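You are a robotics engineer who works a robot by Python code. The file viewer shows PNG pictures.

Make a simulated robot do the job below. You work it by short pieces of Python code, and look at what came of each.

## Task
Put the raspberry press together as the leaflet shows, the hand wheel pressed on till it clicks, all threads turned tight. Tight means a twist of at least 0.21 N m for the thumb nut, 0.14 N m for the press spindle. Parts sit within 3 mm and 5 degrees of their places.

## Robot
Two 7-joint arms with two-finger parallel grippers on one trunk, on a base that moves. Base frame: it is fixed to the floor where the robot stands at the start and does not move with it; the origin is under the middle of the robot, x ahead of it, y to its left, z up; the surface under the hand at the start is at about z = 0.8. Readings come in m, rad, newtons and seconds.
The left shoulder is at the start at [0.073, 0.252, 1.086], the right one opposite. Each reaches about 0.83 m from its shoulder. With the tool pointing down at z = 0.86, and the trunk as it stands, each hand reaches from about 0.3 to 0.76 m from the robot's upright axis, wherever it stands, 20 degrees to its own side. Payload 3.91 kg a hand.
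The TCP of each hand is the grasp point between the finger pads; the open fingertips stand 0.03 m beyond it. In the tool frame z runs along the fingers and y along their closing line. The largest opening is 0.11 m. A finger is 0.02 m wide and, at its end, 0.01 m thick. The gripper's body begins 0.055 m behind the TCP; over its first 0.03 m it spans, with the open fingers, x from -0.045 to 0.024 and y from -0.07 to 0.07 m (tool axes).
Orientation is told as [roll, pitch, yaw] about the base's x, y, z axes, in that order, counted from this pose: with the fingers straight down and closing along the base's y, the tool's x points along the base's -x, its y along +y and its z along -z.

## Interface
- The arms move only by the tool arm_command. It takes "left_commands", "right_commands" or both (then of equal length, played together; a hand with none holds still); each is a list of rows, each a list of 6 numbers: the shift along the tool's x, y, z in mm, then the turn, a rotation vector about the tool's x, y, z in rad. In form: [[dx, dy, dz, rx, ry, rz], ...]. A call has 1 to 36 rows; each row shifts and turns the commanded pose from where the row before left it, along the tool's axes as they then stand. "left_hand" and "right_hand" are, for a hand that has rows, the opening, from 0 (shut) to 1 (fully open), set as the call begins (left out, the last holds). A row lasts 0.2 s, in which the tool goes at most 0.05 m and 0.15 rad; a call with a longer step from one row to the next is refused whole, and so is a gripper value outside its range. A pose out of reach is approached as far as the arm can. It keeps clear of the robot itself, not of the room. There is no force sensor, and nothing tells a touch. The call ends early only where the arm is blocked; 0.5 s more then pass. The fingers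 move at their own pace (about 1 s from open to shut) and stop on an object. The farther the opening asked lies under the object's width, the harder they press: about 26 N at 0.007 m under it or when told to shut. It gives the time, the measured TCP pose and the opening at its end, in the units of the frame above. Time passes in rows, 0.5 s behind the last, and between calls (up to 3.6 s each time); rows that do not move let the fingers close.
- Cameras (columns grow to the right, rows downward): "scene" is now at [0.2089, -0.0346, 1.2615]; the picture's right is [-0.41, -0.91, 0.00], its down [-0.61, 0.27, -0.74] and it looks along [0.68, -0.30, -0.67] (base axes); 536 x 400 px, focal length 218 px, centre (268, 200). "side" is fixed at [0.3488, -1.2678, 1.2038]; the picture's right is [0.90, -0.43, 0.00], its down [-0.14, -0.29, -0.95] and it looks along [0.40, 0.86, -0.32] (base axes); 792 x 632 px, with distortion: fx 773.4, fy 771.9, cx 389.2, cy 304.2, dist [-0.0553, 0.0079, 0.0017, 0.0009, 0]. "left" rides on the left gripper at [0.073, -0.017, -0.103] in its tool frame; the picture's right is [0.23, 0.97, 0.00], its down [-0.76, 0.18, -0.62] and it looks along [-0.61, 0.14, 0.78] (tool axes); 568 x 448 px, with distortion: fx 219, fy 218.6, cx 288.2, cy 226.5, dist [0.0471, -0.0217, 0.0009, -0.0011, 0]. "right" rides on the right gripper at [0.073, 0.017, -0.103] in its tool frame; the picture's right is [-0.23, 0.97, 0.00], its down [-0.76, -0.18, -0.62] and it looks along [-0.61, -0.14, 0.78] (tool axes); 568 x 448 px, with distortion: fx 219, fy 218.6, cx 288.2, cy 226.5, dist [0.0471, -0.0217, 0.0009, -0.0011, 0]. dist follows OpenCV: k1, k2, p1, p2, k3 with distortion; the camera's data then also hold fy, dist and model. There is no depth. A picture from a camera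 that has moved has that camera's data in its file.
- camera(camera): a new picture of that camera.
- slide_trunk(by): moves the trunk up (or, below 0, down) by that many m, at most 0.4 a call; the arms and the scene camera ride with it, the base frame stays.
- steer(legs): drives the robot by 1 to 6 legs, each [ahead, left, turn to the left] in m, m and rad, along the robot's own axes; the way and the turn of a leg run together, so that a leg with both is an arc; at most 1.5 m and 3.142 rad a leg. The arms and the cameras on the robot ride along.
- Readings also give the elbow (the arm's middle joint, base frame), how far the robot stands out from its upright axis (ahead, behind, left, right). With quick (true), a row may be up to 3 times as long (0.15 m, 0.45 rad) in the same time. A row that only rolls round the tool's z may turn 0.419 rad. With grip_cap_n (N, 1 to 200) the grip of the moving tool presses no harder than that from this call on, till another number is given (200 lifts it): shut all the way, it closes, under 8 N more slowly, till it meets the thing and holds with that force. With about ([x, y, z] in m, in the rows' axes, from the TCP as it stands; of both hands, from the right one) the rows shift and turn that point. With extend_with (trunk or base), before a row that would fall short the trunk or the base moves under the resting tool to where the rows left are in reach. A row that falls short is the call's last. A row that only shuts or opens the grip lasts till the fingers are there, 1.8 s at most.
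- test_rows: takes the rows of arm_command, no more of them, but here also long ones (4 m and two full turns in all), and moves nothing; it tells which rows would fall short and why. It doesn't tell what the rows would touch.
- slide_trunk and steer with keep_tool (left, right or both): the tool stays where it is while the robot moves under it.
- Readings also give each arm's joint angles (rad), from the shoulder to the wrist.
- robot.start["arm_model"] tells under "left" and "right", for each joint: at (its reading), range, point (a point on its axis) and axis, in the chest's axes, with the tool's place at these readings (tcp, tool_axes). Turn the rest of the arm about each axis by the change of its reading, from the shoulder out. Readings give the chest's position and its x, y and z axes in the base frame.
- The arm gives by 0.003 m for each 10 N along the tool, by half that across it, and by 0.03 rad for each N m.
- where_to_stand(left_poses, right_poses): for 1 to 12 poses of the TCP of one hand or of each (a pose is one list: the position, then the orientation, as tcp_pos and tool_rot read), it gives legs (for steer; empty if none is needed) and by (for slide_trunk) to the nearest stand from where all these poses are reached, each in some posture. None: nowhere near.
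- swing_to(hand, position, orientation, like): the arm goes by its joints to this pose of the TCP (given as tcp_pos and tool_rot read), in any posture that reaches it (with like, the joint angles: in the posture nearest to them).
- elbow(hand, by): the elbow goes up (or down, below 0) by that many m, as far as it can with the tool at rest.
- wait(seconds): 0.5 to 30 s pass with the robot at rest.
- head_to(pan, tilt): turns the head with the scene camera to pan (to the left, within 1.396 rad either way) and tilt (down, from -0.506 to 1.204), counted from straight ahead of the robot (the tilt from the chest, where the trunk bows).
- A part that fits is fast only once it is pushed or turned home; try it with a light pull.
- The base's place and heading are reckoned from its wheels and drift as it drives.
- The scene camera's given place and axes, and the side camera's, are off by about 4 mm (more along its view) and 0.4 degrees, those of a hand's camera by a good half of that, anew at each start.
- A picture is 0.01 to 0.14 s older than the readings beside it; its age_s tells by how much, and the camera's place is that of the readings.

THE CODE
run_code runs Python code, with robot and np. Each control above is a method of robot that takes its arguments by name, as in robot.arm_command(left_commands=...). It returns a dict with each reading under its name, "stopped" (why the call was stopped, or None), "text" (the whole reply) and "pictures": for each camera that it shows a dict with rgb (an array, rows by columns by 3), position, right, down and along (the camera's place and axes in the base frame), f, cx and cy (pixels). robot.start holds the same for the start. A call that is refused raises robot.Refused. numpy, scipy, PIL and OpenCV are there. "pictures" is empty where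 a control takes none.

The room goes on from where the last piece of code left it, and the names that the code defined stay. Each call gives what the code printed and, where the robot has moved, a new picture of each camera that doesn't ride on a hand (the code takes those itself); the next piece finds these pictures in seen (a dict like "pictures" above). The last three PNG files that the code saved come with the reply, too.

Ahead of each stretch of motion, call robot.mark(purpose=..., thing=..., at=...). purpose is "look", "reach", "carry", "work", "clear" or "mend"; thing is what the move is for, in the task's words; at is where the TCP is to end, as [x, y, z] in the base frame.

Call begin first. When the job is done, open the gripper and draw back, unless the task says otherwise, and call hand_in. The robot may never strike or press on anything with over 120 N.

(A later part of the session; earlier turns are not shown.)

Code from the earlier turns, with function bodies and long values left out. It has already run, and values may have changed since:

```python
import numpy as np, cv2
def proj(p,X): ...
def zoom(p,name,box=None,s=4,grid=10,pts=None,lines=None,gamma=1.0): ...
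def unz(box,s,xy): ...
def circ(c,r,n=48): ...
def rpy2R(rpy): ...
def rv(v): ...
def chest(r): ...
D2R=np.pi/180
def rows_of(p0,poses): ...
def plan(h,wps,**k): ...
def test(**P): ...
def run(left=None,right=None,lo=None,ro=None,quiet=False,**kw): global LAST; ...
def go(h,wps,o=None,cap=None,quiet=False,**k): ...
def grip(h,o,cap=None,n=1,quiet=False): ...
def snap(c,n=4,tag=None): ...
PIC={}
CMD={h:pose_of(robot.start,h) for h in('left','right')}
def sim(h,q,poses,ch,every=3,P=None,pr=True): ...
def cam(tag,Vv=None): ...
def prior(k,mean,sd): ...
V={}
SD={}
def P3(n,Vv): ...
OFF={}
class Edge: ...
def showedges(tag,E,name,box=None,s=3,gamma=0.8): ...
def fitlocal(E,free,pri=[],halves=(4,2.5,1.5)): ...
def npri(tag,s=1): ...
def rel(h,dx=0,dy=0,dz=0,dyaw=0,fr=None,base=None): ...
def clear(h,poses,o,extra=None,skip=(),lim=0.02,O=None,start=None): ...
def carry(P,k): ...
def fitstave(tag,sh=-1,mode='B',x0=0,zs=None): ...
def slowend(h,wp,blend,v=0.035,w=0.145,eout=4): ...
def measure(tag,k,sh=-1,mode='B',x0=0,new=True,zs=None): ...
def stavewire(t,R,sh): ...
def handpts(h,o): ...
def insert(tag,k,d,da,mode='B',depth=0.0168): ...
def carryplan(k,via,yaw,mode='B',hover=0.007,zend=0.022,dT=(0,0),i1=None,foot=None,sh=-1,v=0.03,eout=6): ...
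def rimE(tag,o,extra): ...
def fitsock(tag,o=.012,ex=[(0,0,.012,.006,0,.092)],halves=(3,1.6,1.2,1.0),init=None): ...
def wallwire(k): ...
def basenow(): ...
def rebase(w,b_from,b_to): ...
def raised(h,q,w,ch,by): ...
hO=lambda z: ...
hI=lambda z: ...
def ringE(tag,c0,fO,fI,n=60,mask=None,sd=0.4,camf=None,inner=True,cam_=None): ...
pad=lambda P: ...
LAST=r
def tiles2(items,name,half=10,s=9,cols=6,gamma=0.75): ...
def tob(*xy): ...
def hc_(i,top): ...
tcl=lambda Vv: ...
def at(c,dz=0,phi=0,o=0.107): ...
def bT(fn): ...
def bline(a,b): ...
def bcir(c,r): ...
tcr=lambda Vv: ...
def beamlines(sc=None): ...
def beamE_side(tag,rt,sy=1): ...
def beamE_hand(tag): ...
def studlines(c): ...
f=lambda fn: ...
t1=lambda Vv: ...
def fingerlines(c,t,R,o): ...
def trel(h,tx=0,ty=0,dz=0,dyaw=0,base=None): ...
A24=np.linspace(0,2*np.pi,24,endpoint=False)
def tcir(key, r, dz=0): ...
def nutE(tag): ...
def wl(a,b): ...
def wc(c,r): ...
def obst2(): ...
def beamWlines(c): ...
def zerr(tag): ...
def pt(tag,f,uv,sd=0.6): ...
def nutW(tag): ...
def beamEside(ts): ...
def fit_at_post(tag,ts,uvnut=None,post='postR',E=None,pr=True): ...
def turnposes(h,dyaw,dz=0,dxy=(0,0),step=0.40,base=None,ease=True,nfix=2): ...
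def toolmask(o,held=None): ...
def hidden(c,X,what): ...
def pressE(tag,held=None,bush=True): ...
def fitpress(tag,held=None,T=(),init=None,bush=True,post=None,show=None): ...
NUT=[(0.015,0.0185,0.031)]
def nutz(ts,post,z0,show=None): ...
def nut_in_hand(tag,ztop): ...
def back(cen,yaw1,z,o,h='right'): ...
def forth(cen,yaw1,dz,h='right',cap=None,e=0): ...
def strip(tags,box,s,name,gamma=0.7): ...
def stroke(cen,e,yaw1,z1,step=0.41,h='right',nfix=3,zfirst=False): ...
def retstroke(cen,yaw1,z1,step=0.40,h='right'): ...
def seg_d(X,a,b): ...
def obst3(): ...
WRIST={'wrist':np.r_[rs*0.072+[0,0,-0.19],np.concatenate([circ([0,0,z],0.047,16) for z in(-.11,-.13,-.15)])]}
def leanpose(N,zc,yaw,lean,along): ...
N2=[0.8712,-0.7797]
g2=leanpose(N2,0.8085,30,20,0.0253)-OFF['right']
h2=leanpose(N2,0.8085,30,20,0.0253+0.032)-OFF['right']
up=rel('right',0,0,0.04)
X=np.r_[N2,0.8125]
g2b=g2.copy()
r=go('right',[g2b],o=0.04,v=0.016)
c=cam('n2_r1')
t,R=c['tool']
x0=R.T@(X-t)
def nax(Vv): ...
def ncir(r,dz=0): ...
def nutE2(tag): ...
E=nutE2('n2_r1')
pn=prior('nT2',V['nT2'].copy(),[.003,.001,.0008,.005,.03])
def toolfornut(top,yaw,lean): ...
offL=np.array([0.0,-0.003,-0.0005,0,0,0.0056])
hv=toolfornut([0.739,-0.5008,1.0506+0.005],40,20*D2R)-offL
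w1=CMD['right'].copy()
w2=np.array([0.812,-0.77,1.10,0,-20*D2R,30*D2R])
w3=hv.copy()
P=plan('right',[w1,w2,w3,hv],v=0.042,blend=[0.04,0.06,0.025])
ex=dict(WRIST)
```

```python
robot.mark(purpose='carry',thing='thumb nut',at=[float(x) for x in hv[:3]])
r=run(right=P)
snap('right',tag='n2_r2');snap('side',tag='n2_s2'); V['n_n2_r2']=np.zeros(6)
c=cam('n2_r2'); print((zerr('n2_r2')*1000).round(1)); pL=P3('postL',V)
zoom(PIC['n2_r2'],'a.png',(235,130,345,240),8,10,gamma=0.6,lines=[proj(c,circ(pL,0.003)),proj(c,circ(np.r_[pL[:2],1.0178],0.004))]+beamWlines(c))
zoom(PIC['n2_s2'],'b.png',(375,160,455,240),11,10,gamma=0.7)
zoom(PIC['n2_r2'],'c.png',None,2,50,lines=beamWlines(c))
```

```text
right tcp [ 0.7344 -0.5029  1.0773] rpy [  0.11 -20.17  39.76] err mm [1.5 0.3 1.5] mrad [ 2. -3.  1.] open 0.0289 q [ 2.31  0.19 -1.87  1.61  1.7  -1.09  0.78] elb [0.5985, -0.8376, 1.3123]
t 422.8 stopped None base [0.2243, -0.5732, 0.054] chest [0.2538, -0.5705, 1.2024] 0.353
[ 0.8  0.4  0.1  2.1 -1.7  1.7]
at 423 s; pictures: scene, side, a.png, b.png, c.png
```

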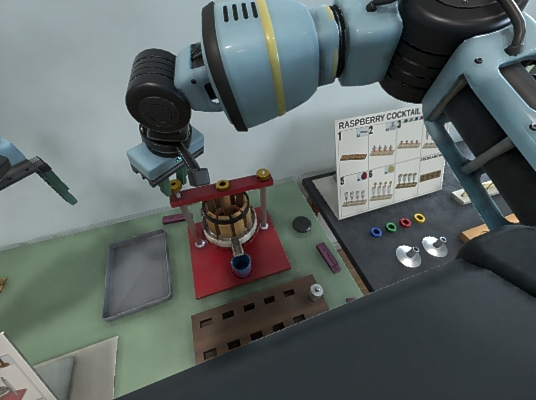

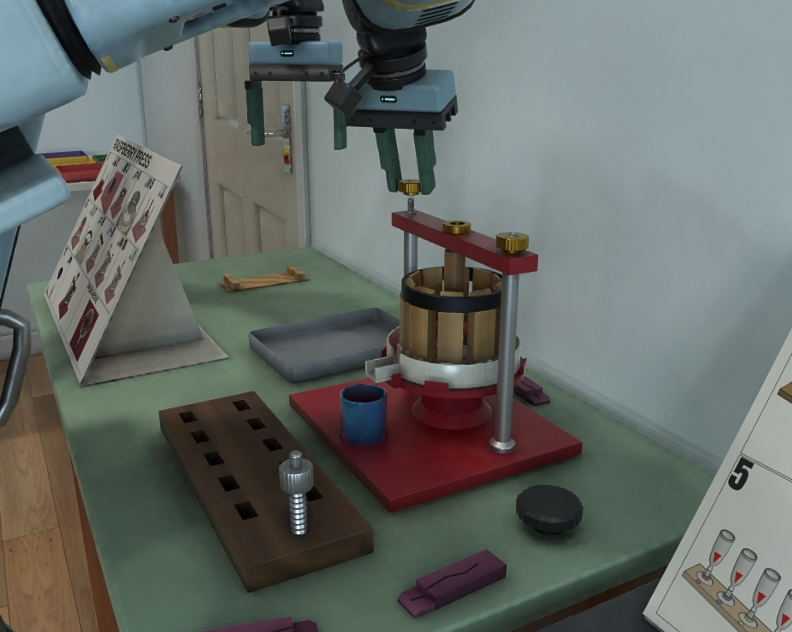

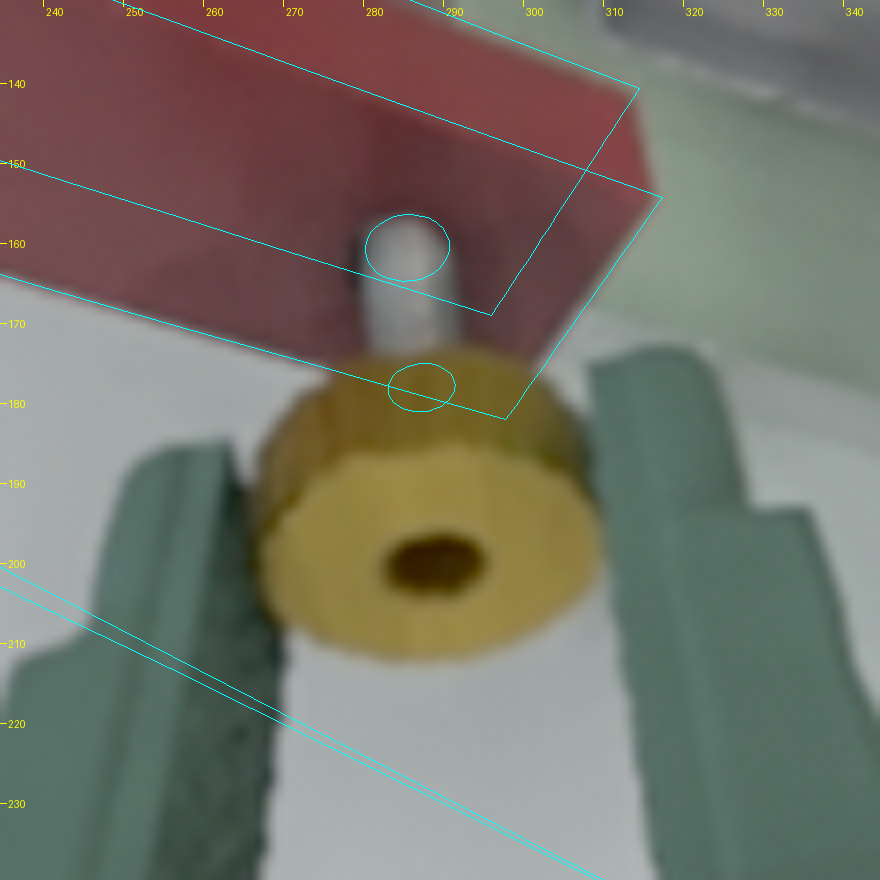

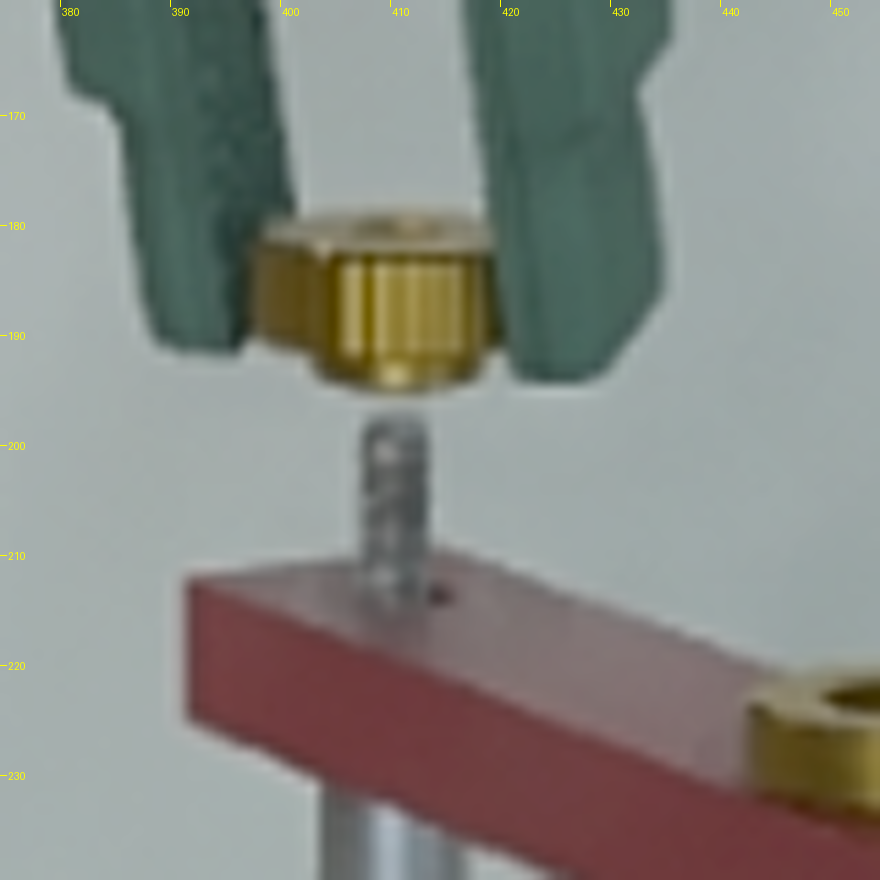

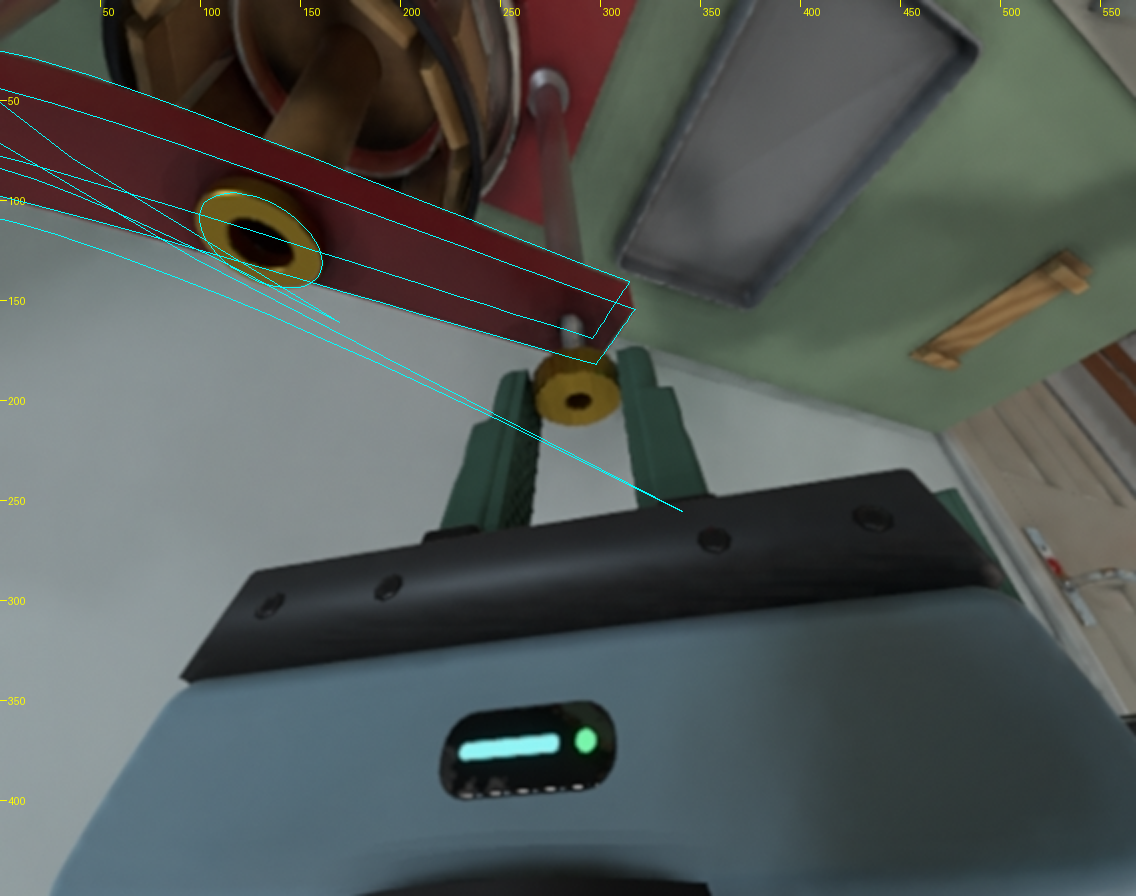

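```python
def silh(tag,fxy,r,z0,z1,side,n=8,**k):
    def fn(Vv,t):
        p=np.array(fxy(Vv))[:2]; d=p-cam(tag,Vv)['position'][:2]; L=np.linalg.norm(d); d=d/L; nn=np.array([-d[1],d[0]])*side
        q=p+r*(nn*np.sqrt(1-(r/L)**2)-d*r/L); t=np.asarray(t); return np.c_[np.repeat(q[None],len(t),0),z0+t*(z1-z0)]
    return Edge(tag,fn,np.linspace(0,1,n),**k)
tag='n2_r2'; fL=lambda Vv:P3('postL',Vv)
E=pressE(tag,[(0.02,0.015,0.036)])+[silh(tag,fL,0.0039,1.0195,1.028,s) for s in(-1,1)]+[silh(tag,fL,0.008,0.86,0.95,s) for s in(-1,1)]+beamEside('n2_s2')+nutE2(tag)
nw=lambda tag,dz=0:(lambda Vv:(lambda t,R:t+R@(Vv['nT2'][:3]+nax(Vv)[:,2]*dz))(*cam(tag,Vv)['tool']))
T=[pt('n2_s2',nw(tag),unz((375,160),11,(398,229)),0.3),pt('n2_s2',nw(tag,0.015),unz((375,160),11,(399,376)),0.4)]
pb=prior('beamW',[0.7442,-0.5955,0.0481+np.pi/2-0.008,1.0178],[.001,.001,.01,.0003])
fitlocal(E,['n_'+tag,'beamW','nT2'],T+[pb,npri(tag,3),prior('nT2',V['nT2'].copy(),[.001,.0005,.0008,.005,.02])],halves=(3,2,1.5))
print((V['n_'+tag]*1000).round(1),V['beamW'],(V['nT2']*1000).round(1),[t(V).round(1) for t in T])
print('top',((nw(tag)(V)-pL)*1000).round(2),'bottom',((nw(tag,0.015)(V)-pL)*1000).round(2),'tool-cmd',((cam(tag)['tool'][0]-CMD['right'][:3])*1000).round(1))
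showedges(tag,E,'a.png',(60,0,400,290),3.5)
```

```text
n [24, 34, 3, 23, 24, 2, 8, 8, 5, 8, 8, 9, 10, 6, 6, 6, 24, 12, 10, 8] rms [0.14, 0.44, 0.05, 0.64, 0.51, 0.33, 0.16, 0.13, 0.24, 0.35, 0.55, 0.1, 0.53, 0.11, 0.09, 0.02, 0.27, 0.33, 0.61, 0.84]
[ 0.   0.3 -0.3  1.   2.  -0.3] [ 0.744  -0.5959  1.6072  1.0179] [ -1.3   0.1  21.7   0.7 355.2] [array([0.1, 0.2]), array([-0.5, -0. ])]
top [ 0.32 -0.03 19.76] bottom [ 0.23 -0.04  4.76] tool-cmd [-0.1 -3.3 -0.2]
at 423 s; pictures: a.png
```

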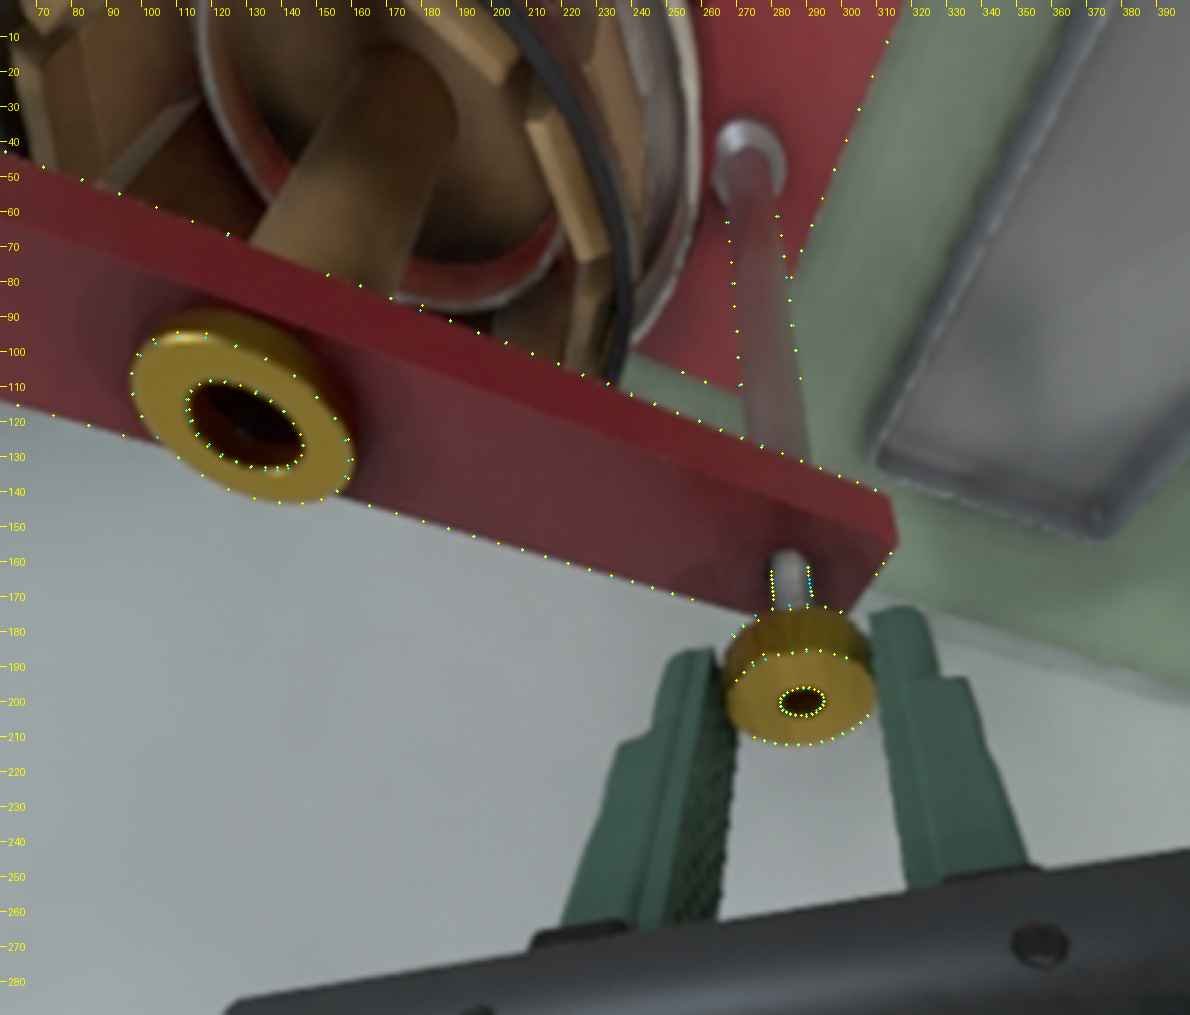

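```python
z0=CMD['right'][2]
robot.mark(purpose='carry',thing='thumb nut',at=[float(x) for x in rel('right',-0.0002,0,-0.018)[:3]])
r=go('right',[rel('right',-0.0002,0,-0.008)],n=3)
snap('right',tag='n2_r3');snap('side',tag='n2_s3'); print((zerr('n2_r3')*1000).round(1))
za=nutz('n2_s2','postL',1.0555); zb=nutz('n2_s3','postL',1.0478); print(za,zb)
strip(['n2_s2','n2_s3'],(380,165,445,235),10,'a.png')
```

```text
right tcp [ 0.7324 -0.5032  1.0687] rpy [  0.23 -20.11  39.76] err mm [-0.3  0.   0.9] mrad [ 4. -2.  1.] open 0.0289 q [ 2.3   0.18 -1.87  1.61  1.68 -1.08  0.78] elb [0.5992, -0.8368, 1.3076]
t 423.6 stopped None base [0.2243, -0.5732, 0.054] chest [0.2538, -0.5702, 1.2024] 0.353
[ 0.2  0.8  0.1  3.6 -1.6  0.8]
1.0551977807277357 1.047729882772135
at 424 s; pictures: scene, side, a.png
```

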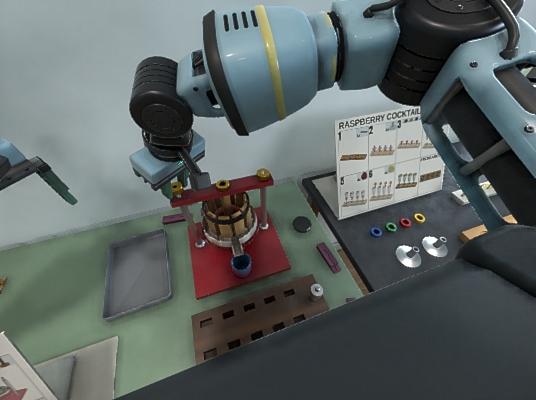

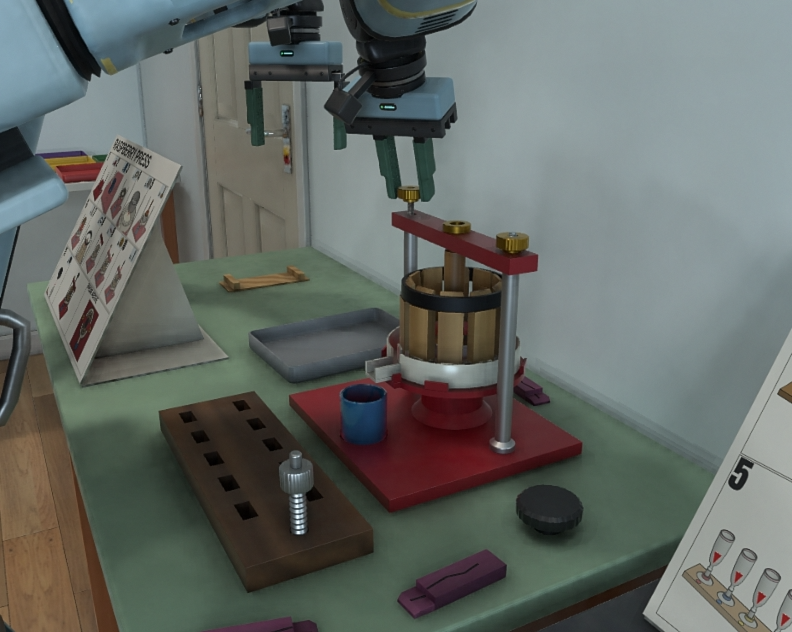

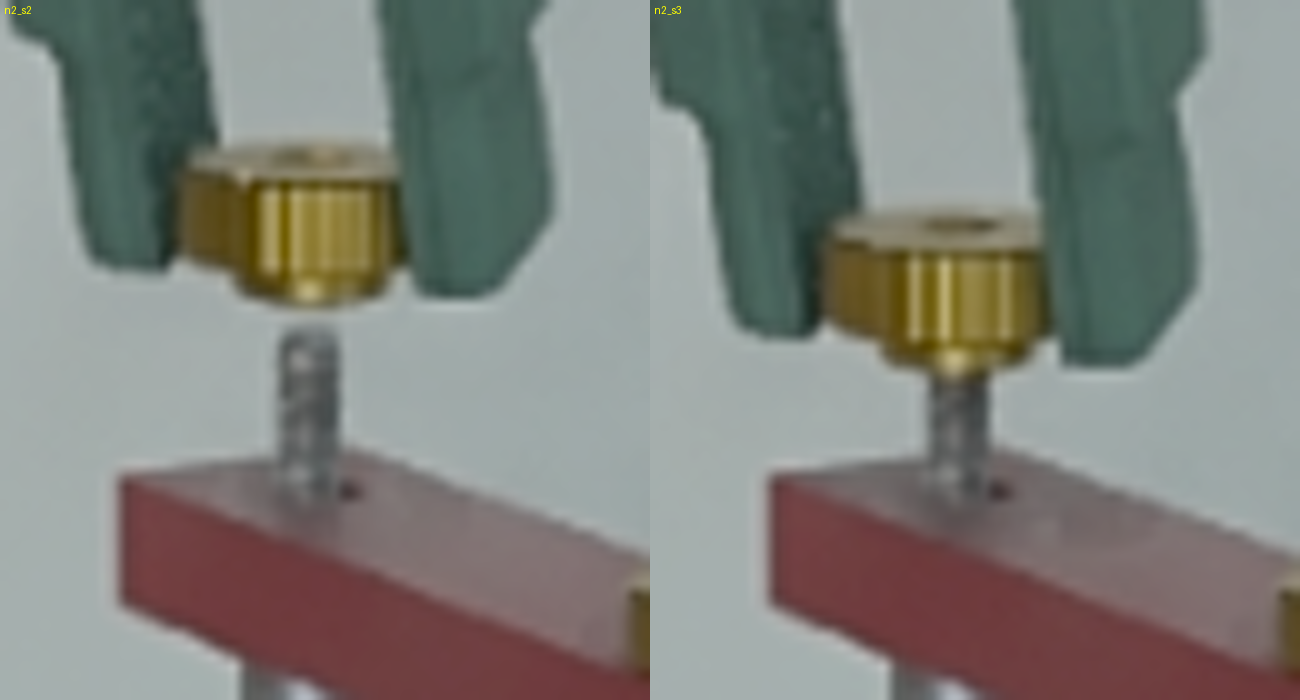

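```python
r=go('right',[rel('right',0.0002,0,-0.0108)],n=3)
snap('right',tag='n2_r4');snap('side',tag='n2_s4'); print((zerr('n2_r4')*1000).round(1))
zb=nutz('n2_s4','postL',1.038); print(zb)
strip(['n2_s3','n2_s4'],(380,165,445,235),10,'a.png')
cenL=np.array([0.739,-0.5008])-[0.0,-0.0031]
# straighten about the nut while winding back
def about(pnt,along,yaw,lean):
    R=rpy2R([0,-lean,yaw]); return np.r_[np.array(pnt)-R[:,2]*along,0,-lean,yaw]
p0=CMD['right'].copy(); pc=np.r_[cenL,0]; 
pn0=p0[:3]+rpy2R(p0[3:])[:,2]*0.025
Pr=[]
for i,(f,y) in enumerate(zip([.15,.45,.75,1.0],[4,10,16,23])):
    Pr.append(about(pn0+(np.r_[cenL,zb+0.0198-0.025]-pn0)*f,0.025,p0[5]+y*D2R,20*D2R*(1-f)))
Pr=np.r_[Pr,turnposes('right',225-Pr[-1][5]/D2R,step=0.4,base=Pr[-1])]
q=sim('right',LAST['right_joint angles'],Pr,chest(LAST),every=4)
O=obst3(); O['nutL']=lambda X:np.hypot(np.maximum(0,np.linalg.norm(X[:,:2]-pL[:2],axis=1)-0.0148),np.maximum(0,X[:,2]-zb))
OFF['right']=offL.copy(); clear('right',Pr,0.042,O=O,lim=0.02); test(right=Pr)
print(np.round(np.array(rows_of(CMD['right'],Pr))[:6],3))
```

```text
right tcp [ 0.7326 -0.5019  1.0594] rpy [  0.17 -20.34  39.59] err mm [-0.3  1.3  2.4] mrad [ 3. -6. -2.] open 0.0289 q [ 2.29  0.18 -1.9   1.62  1.68 -1.04  0.79] elb [0.6006, -0.833, 1.3061]
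t 424.6 stopped None base [0.2243, -0.5732, 0.054] chest [0.2535, -0.5701, 1.2027] 0.352
[-0.2  1.5  1.   3.  -4.3 -0.7]
1.0383389851167342
  3 [ 0.739 -0.498  1.058] 63 q [ 2.21  0.   -1.85  1.23  1.94 -1.42  0.12] elb [ 0.606 -0.774  1.283] err 0.0 clear 0.343
  7 [ 0.739 -0.498  1.058] 134 q [ 2.15  0.02 -1.75  1.22  1.84 -1.49 -1.1 ] elb [ 0.611 -0.778  1.266] err 0.0 clear 0.343
  11 [ 0.739 -0.498  1.058] 215 q [ 2.1   0.02 -1.67  1.22  1.76 -1.54 -2.5 ] elb [ 0.614 -0.78   1.25 ] err 0.0 clear 0.343
  12 [ 0.739 -0.498  1.058] 225 q [ 2.09  0.02 -1.66  1.22  1.76 -1.55 -2.68] elb [ 0.614 -0.78   1.249] err 0.0 clear 0.343
  min clear 0.339 max err 0.0
  clearances mm(row): tips-nutL 6(0), tips-beam 8(0), fing-nutL 16(0), tips-postL 17(0)
right 13 every row is in reach
[[-1.264 -0.457  0.078 -0.022  0.052 -0.066]
 [-2.527 -0.387  0.229 -0.025  0.105 -0.102]
 [-2.535 -0.109  0.238 -0.015  0.105 -0.104]
 [-2.123  0.105  0.185 -0.005  0.087 -0.122]
 [ 0.     0.     0.     0.     0.    -0.177]
 [ 0.     0.     0.     0.     0.    -0.354]]
at 425 s; pictures: scene, side, a.png
```

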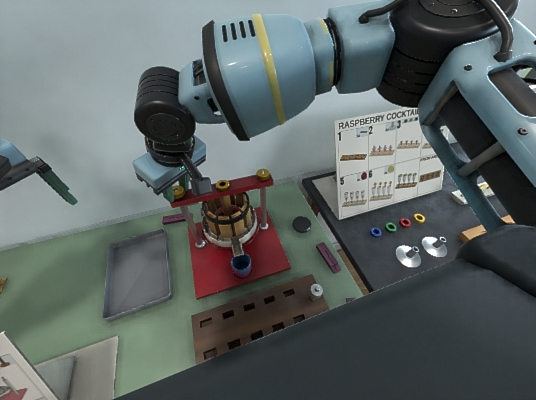

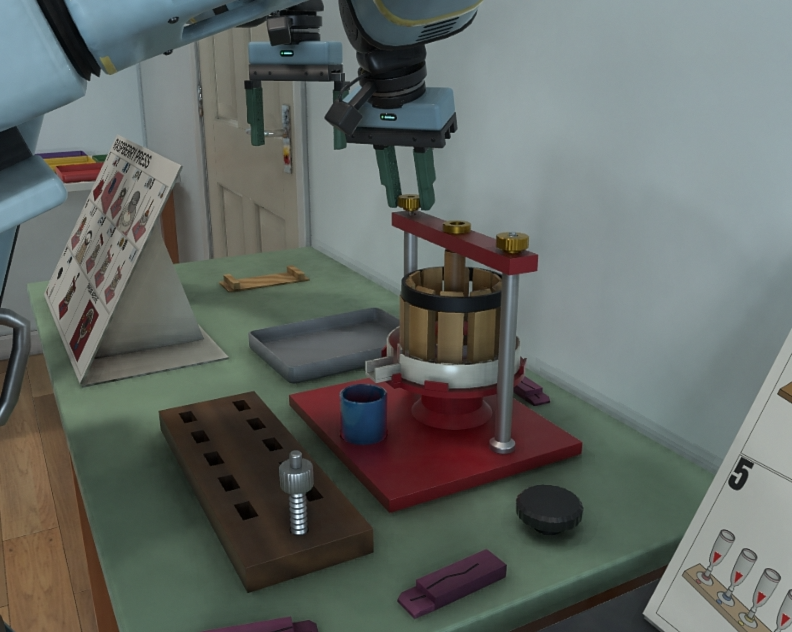

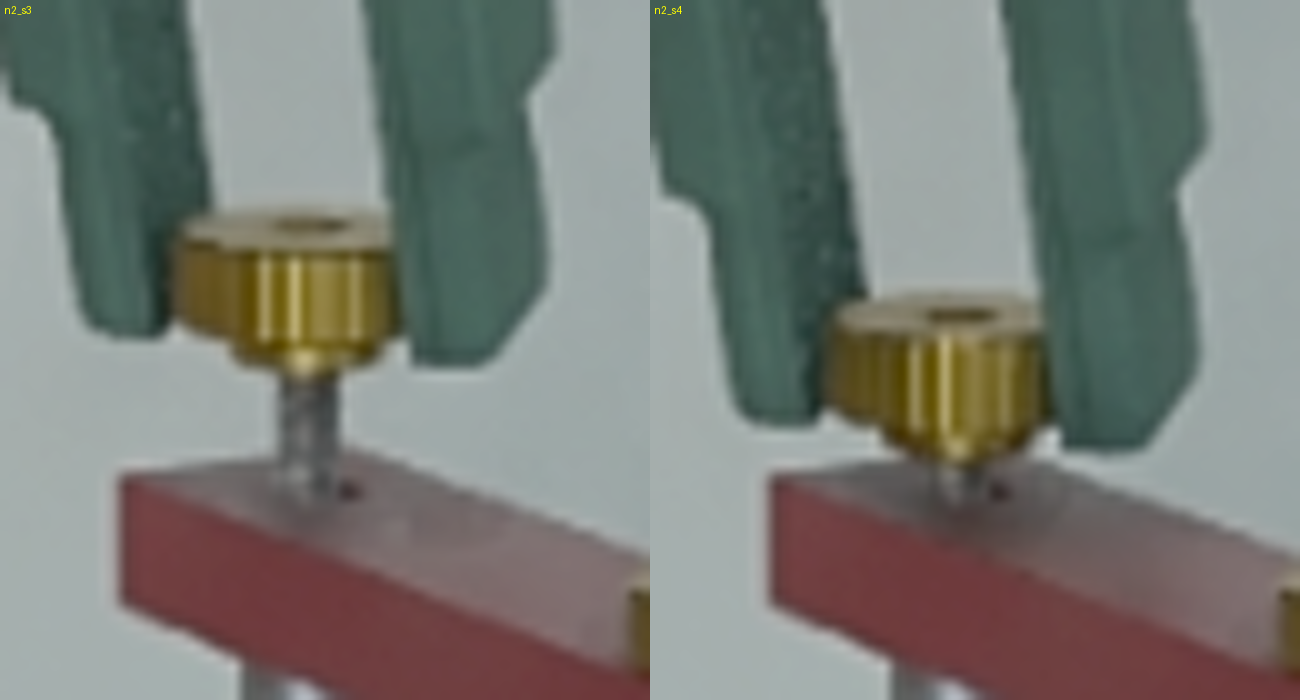

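```python
Pr=[]
for i,(f,y) in enumerate(zip([.15,.45,.75,1.0],[4,9,14,20])):
    Pr.append(about(pn0+(np.r_[cenL,zb+0.0200-0.025]-pn0)*f,0.025,p0[5]+y*D2R,20*D2R*(1-f)))
Pr=np.r_[Pr,turnposes('right',232-Pr[-1][5]/D2R,step=0.4,base=Pr[-1])]
robot.mark(purpose='work',thing='thumb nut',at=[float(x) for x in Pr[-1][:3]])
grip('right',0.042,quiet=True)
r=run(right=Pr); assert not r['stopped']
snap('right',tag='n2_r5');snap('side',tag='n2_s5')
EXTRA=[(P3('postR',V)[:2],0.017,1.0,1.035)]
fitpress('n2_r5',NUT,post='postL',show='b.png'); zn=nutz('n2_s5','postL',zb); print(zn); E=nut_in_hand('n2_r5',zn); print((zerr('n2_r5')*1000).round(1))
print([l for l in r['text'].split('\n') if 'allow' in l])
strip(['n2_s4','n2_s5'],(380,165,445,235),10,'a.png')
```

```text
right tcp [ 0.7389 -0.4973  1.0594] rpy [  -0.17   -0.17 -127.65] err mm [-0.1  0.4  1.1] mrad [-3. -3.  6.] open 0.042 q [ 2.09  0.02 -1.64  1.22  1.74 -1.57 -2.81] elb [0.6137, -0.7758, 1.2395]
t 428.5 stopped None base [0.2244, -0.5732, 0.054] chest [0.2538, -0.5702, 1.2004] 0.356
n2_r5 pos [ 0.7395 -0.5007  1.0577] -cmd [ 0.5 -3.  -0.7] rot [-2.2 -2.5  8.7] sd [0.4 0.3 0.7 1.9 2.  2.4] rms 0.57
   axis at the tips - target [0.48 0.14]
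1.0381702405560636
nut in hand [-0.26 -0.21 19.51 14.6   4.  ]
[-0.1  0.4  0.1 -2.7 -2.   5.6]
["right joints allow a turn about the tool's z of: [5.934, -0.175]"]
at 429 s; pictures: scene, side, b.png, a.png
```

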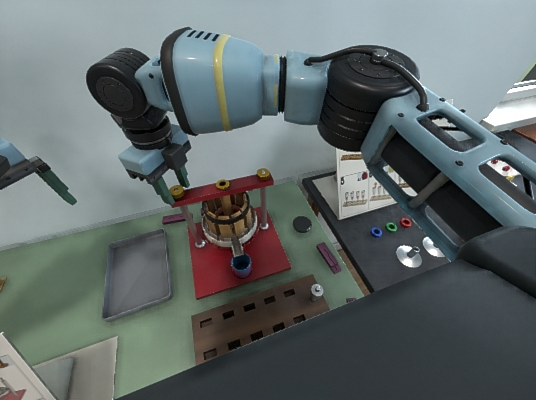

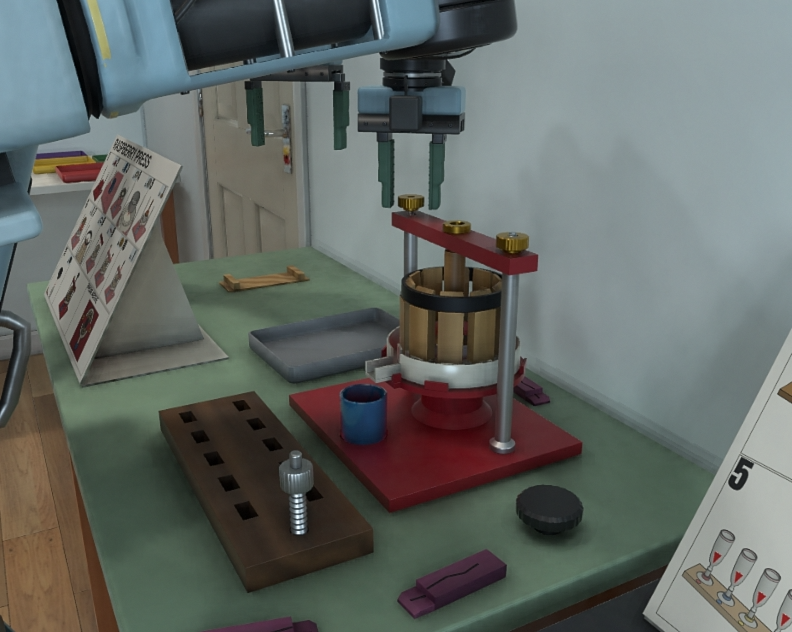

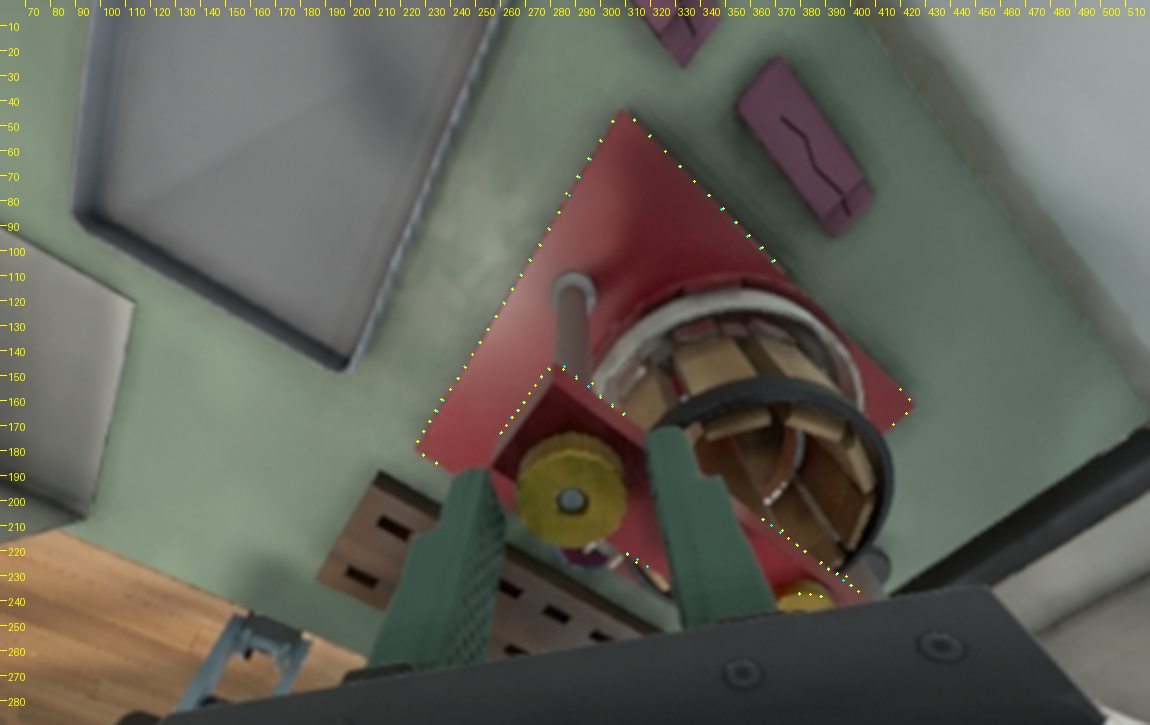

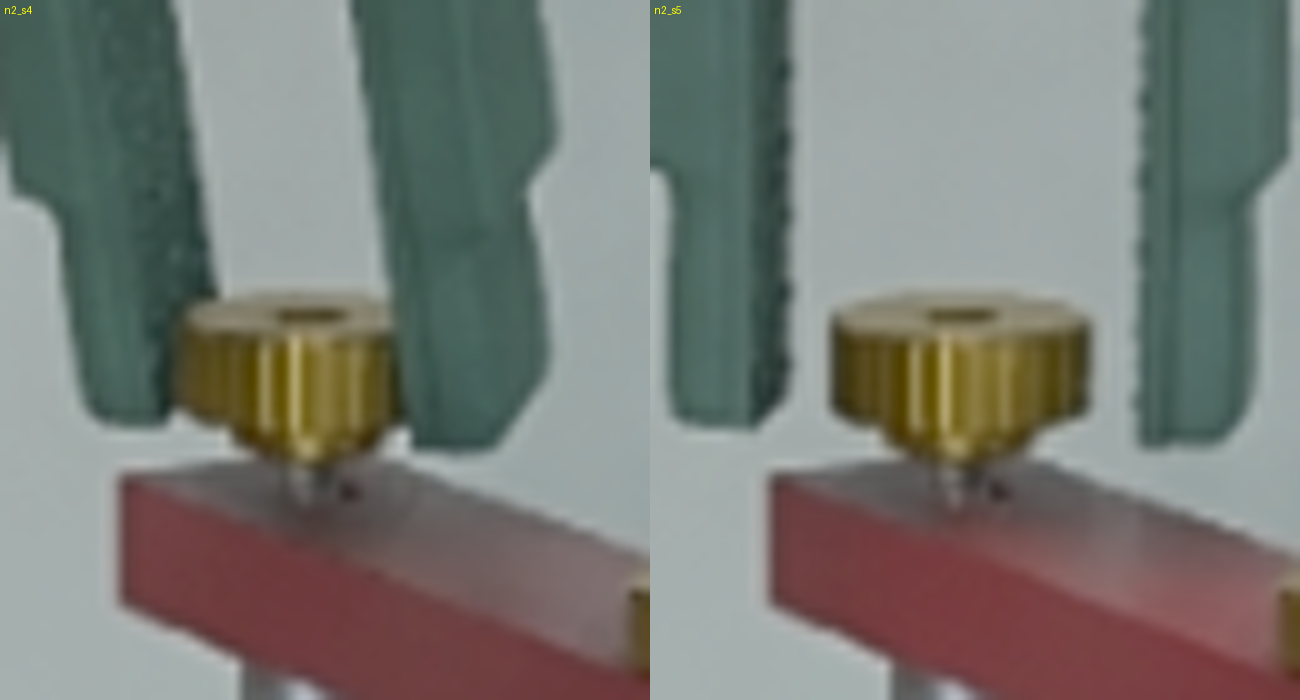

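```python
cenL=cenL+[-0.0002,-0.0001]; k=6
for i in range(4):
    robot.mark(purpose='work',thing='thumb nut',at=[float(cenL[0]),float(cenL[1]),float(zn+0.019)])
    if i>0:
        grip('right',0.04,quiet=True)
        r=run(right=retstroke(cenL,232,zn+0.0205),quiet=True)
        if r['stopped']: break
    grip('right',0.0,quiet=True)
    r=run(right=stroke(cenL,0,-102,CMD['right'][2]-(0.0018 if i==0 else 0.0012)))
    if r['stopped']: break
    tr,ts='n2_r%d'%k,'n2_s%d'%k; k+=1
    snap('right',tag=tr);snap('side',tag=ts)
    fitpress(tr,NUT,post='postL'); z=nutz(ts,'postL',zn-0.0011,'b.png'); print('nut top',round(z,5),'advance',round((zn-z)*1000,2),(zerr(tr)*1000).round(1)); E=nut_in_hand(tr,z)
    adv=zn-z; zn=z
    if adv<0.0007 or zerr(tr)[5]>0.007: break
```

```text
right tcp [ 0.7397 -0.4974  1.0569] rpy [   0.      0.   -102.22] err mm [0.9 0.4 0.4] mrad [ 0.  0. -4.] open 0.0286 q [ 2.41 -0.09 -2.17  1.22  2.3  -1.22  2.87] elb [0.5813, -0.7472, 1.3339]
t 433.0 stopped None base [0.2244, -0.5732, 0.054] chest [0.2529, -0.5702, 1.2013] 0.352
n2_r6 pos [ 0.7396 -0.501   1.0555] -cmd [ 0.8 -3.2 -1. ] rot [0.7 0.2 3.4] sd [0.3 0.4 0.9 2.4 1.6 2.6] rms 0.85
   axis at the tips - target [ 0.63 -0.18]
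nut top 1.03667 advance 1.5 [ 0.8 -0.1 -0.5 -0.   1.  -3.1]
nut in hand [ 0.44 -0.24 18.85 14.58  4.  ]
right tcp [ 0.7397 -0.4974  1.0556] rpy [  -0.06    0.17 -102.1 ] err mm [ 0.9  0.4 -0.4] mrad [-1.  3. -2.] open 0.0289 q [ 2.4  -0.09 -2.16  1.22  2.28 -1.22  2.87] elb [0.5836, -0.7516, 1.3339]
t 441.7 stopped None base [0.2243, -0.5732, 0.054] chest [0.2529, -0.5699, 1.2012] 0.353
n2_r7 pos [ 0.7398 -0.5008  1.0547] -cmd [ 1.  -3.  -1.3] rot [-0.2  1.6  5.8] sd [0.4 0.4 0.9 2.4 1.7 2.7] rms 0.81
   axis at the tips - target [0.87 0.08]
nut top 1.03555 advance 1.12 [ 0.8  0.1 -0.8 -1.1  3.1 -1.1]
nut in hand [ 0.34 -0.16 19.11 14.54  4.  ]
right tcp [ 0.7399 -0.4965  1.0554] rpy [  -0.06    0.11 -102.22] err mm [1.1 1.3 0.6] mrad [-1.  2. -4.] open 0.0289 q [ 2.38 -0.09 -2.15  1.22  2.26 -1.23  2.88] elb [0.5837, -0.7505, 1.3302]
t 450.4 stopped None base [0.2243, -0.5732, 0.054] chest [0.2515, -0.5705, 1.2046] 0.347
n2_r8 pos [ 0.7399 -0.5001  1.0535] -cmd [ 1.1 -2.3 -1.4] rot [-1.7  1.1  2.3] sd [0.3 0.4 0.9 2.5 1.7 2.7] rms 0.66
   axis at the tips - target [0.94 0.8 ]
nut top 1.03438 advance 1.17 [ 0.7  1.5 -0.2 -0.8  2.3 -3.8]
nut in hand [-0.38 -0.12 19.09 14.58  4.  ]
right tcp [ 0.7388 -0.498   1.0532] rpy [  -0.17    0.23 -101.99] err mm [ 0.  -0.2 -0.5] mrad [-3.  4.  0.] open 0.029 q [ 2.4  -0.08 -2.14  1.23  2.25 -1.23  2.88] elb [0.587, -0.7522, 1.3302]
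t 458.9 stopped None base [0.2243, -0.5732, 0.054] chest [0.2546, -0.5696, 1.199] 0.359
n2_r9 pos [ 0.7395 -0.5015  1.052 ] -cmd [ 0.7 -3.7 -1.6] rot [-1.1  4.   6.8] sd [0.3 0.4 0.9 2.4 1.7 2.7] rms 0.73
   axis at the tips - target [ 0.56 -0.53]
nut top 1.03335 advance 1.03 [ 0.2  0.3 -0.6 -1.6  5.   0.2]
nut in hand [ 0.97  0.02 18.7  14.57  4.  ]
at 459 s; pictures: scene, side, b.png
```

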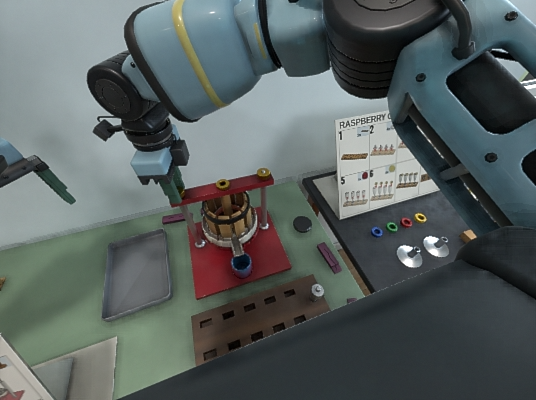

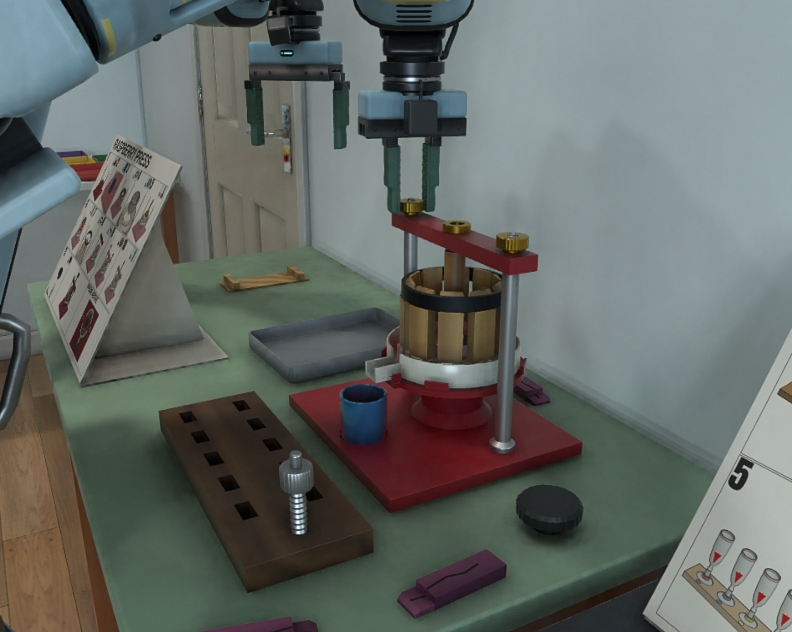

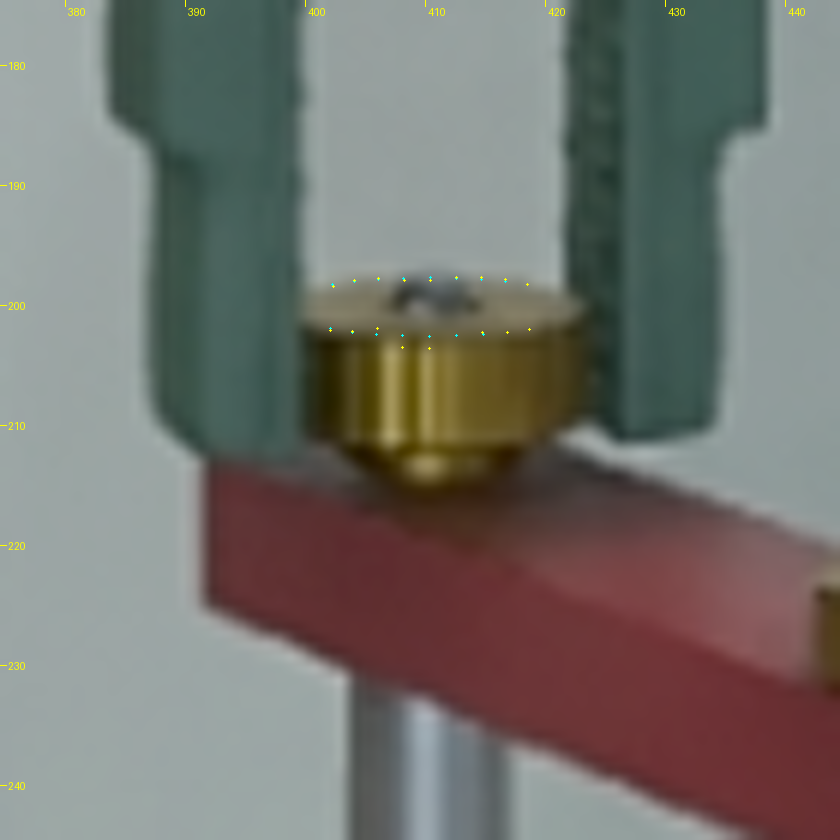

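```python
robot.mark(purpose='work',thing='thumb nut',at=[float(cenL[0]),float(cenL[1]),1.054])
grip('right',0.04,quiet=True)
r=run(right=retstroke(cenL+[-0.0002,0],232,1.0545),quiet=True); assert not r['stopped']
grip('right',0.0,quiet=True)
snap('right',tag='n2_r10');snap('side',tag='n2_s10'); print((zerr('n2_r10')*1000).round(1))
r=run(right=stroke(cenL+[-0.0002,0],0,72,1.0540))
snap('right',tag='n2_r11');snap('side',tag='n2_s11'); print((zerr('n2_r11')*1000).round(1))
fitpress('n2_r11',NUT,post='postL'); print(nutz('n2_s10','postL',zn),nutz('n2_s11','postL',zn))
strip(['n2_s10','n2_s11'],(385,185,440,235),12,'a.png')
```

```text
[ 1.5  0.9 -1.4 -1.8 -1.7 -1.4]
right tcp [ 0.7393 -0.4979  1.0542] rpy [ 0.29 -0.06 72.19] err mm [ 0.7 -0.1  0.2] mrad [ 5. -1.  3.] open 0.0291 q [ 2.18  0.01 -1.8   1.23  1.89 -1.45 -0.03] elb [0.6106, -0.7752, 1.27]
t 466.0 stopped None base [0.2243, -0.5732, 0.054] chest [0.2546, -0.5704, 1.1987] 0.358
[ 1.1  0.7 -0.8  5.5 -0.5  2.3]
n2_r11 pos [ 0.7396 -0.5017  1.0522] -cmd [ 1.  -3.9 -1.8] rot [ 8.2 -1.4  7.6] sd [0.3 0.2 0.6 2.1 1.9 2.3] rms 0.57
   axis at the tips - target [ 0.5  -0.74]
1.0333763798225069 1.0329656591238425
at 466 s; pictures: scene, side, a.png
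```

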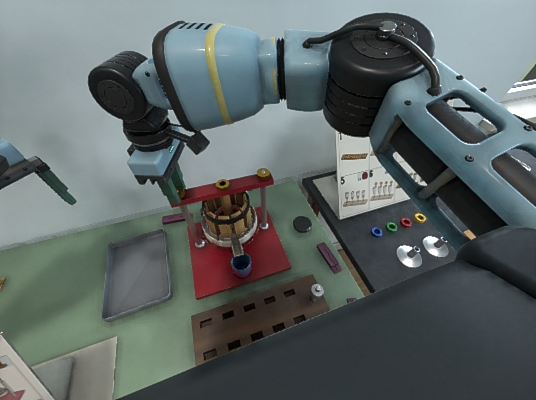

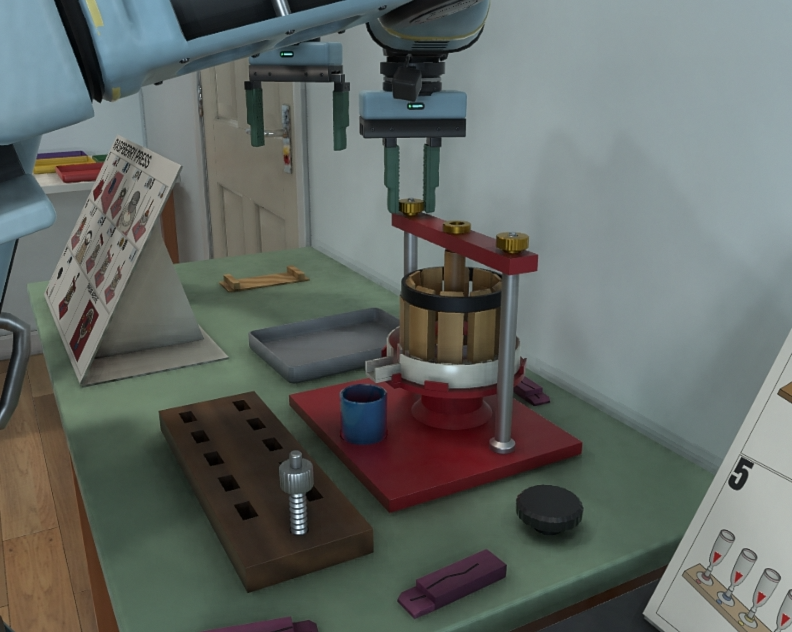

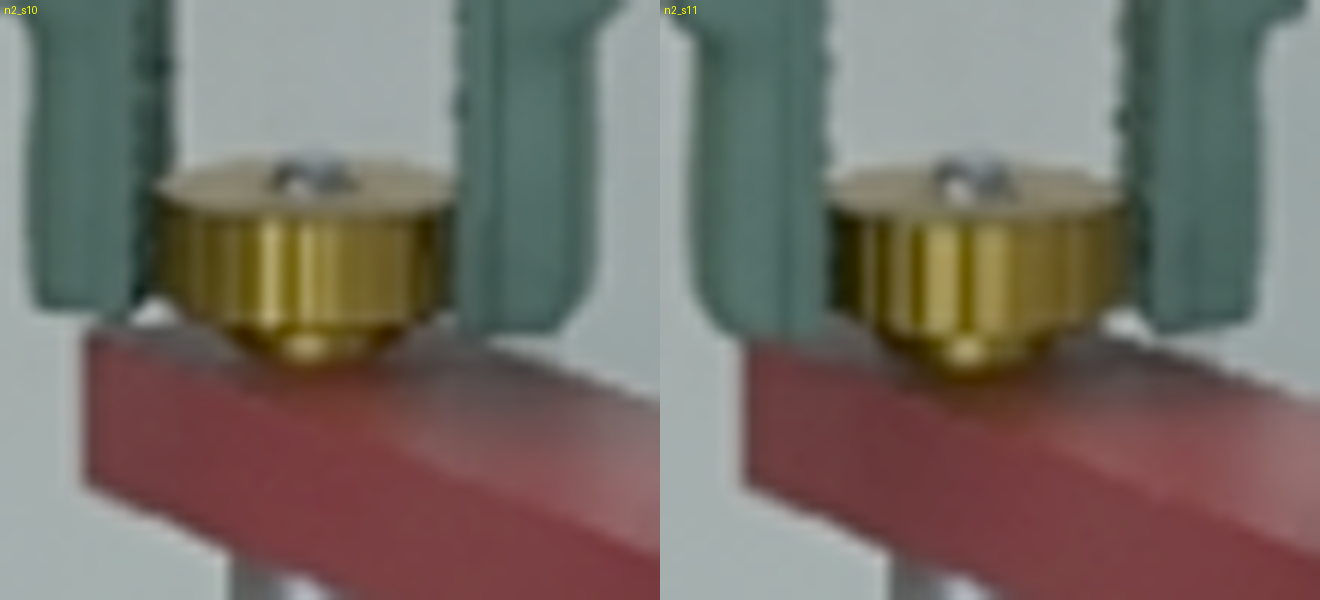

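```python
r=run(right=turnposes('right',-35,step=0.2))
snap('right',tag='n2_r12');snap('side',tag='n2_s12'); print((zerr('n2_r12')*1000).round(1))
fitpress('n2_r12',NUT,post='postL'); print(nutz('n2_s12','postL',zn))
strip(['n2_s11','n2_s12'],(385,185,440,235),12,'a.png')
```

```text
right tcp [ 0.739  -0.4977  1.0544] rpy [ 0.17 -0.17 36.9 ] err mm [0.4 0.1 0.4] mrad [ 3. -3. -2.] open 0.0292 q [ 2.2   0.   -1.84  1.23  1.92 -1.42  0.57] elb [0.608, -0.7782, 1.2796]
t 467.3 stopped None base [0.2243, -0.5732, 0.054] chest [0.2539, -0.5695, 1.2021] 0.353
[ 0.3  0.8 -1.   2.6 -1.2 -0.7]
n2_r12 pos [ 0.7398 -0.501   1.0527] -cmd [ 1.2 -3.2 -1.3] rot [ 1.5 -0.4  9.6] sd [0.5 0.4 0.7 2.3 2.9 2.4] rms 0.64
   axis at the tips - target [ 0.87 -0.18]
1.0329105512133765
at 467 s; pictures: scene, side, a.png
```

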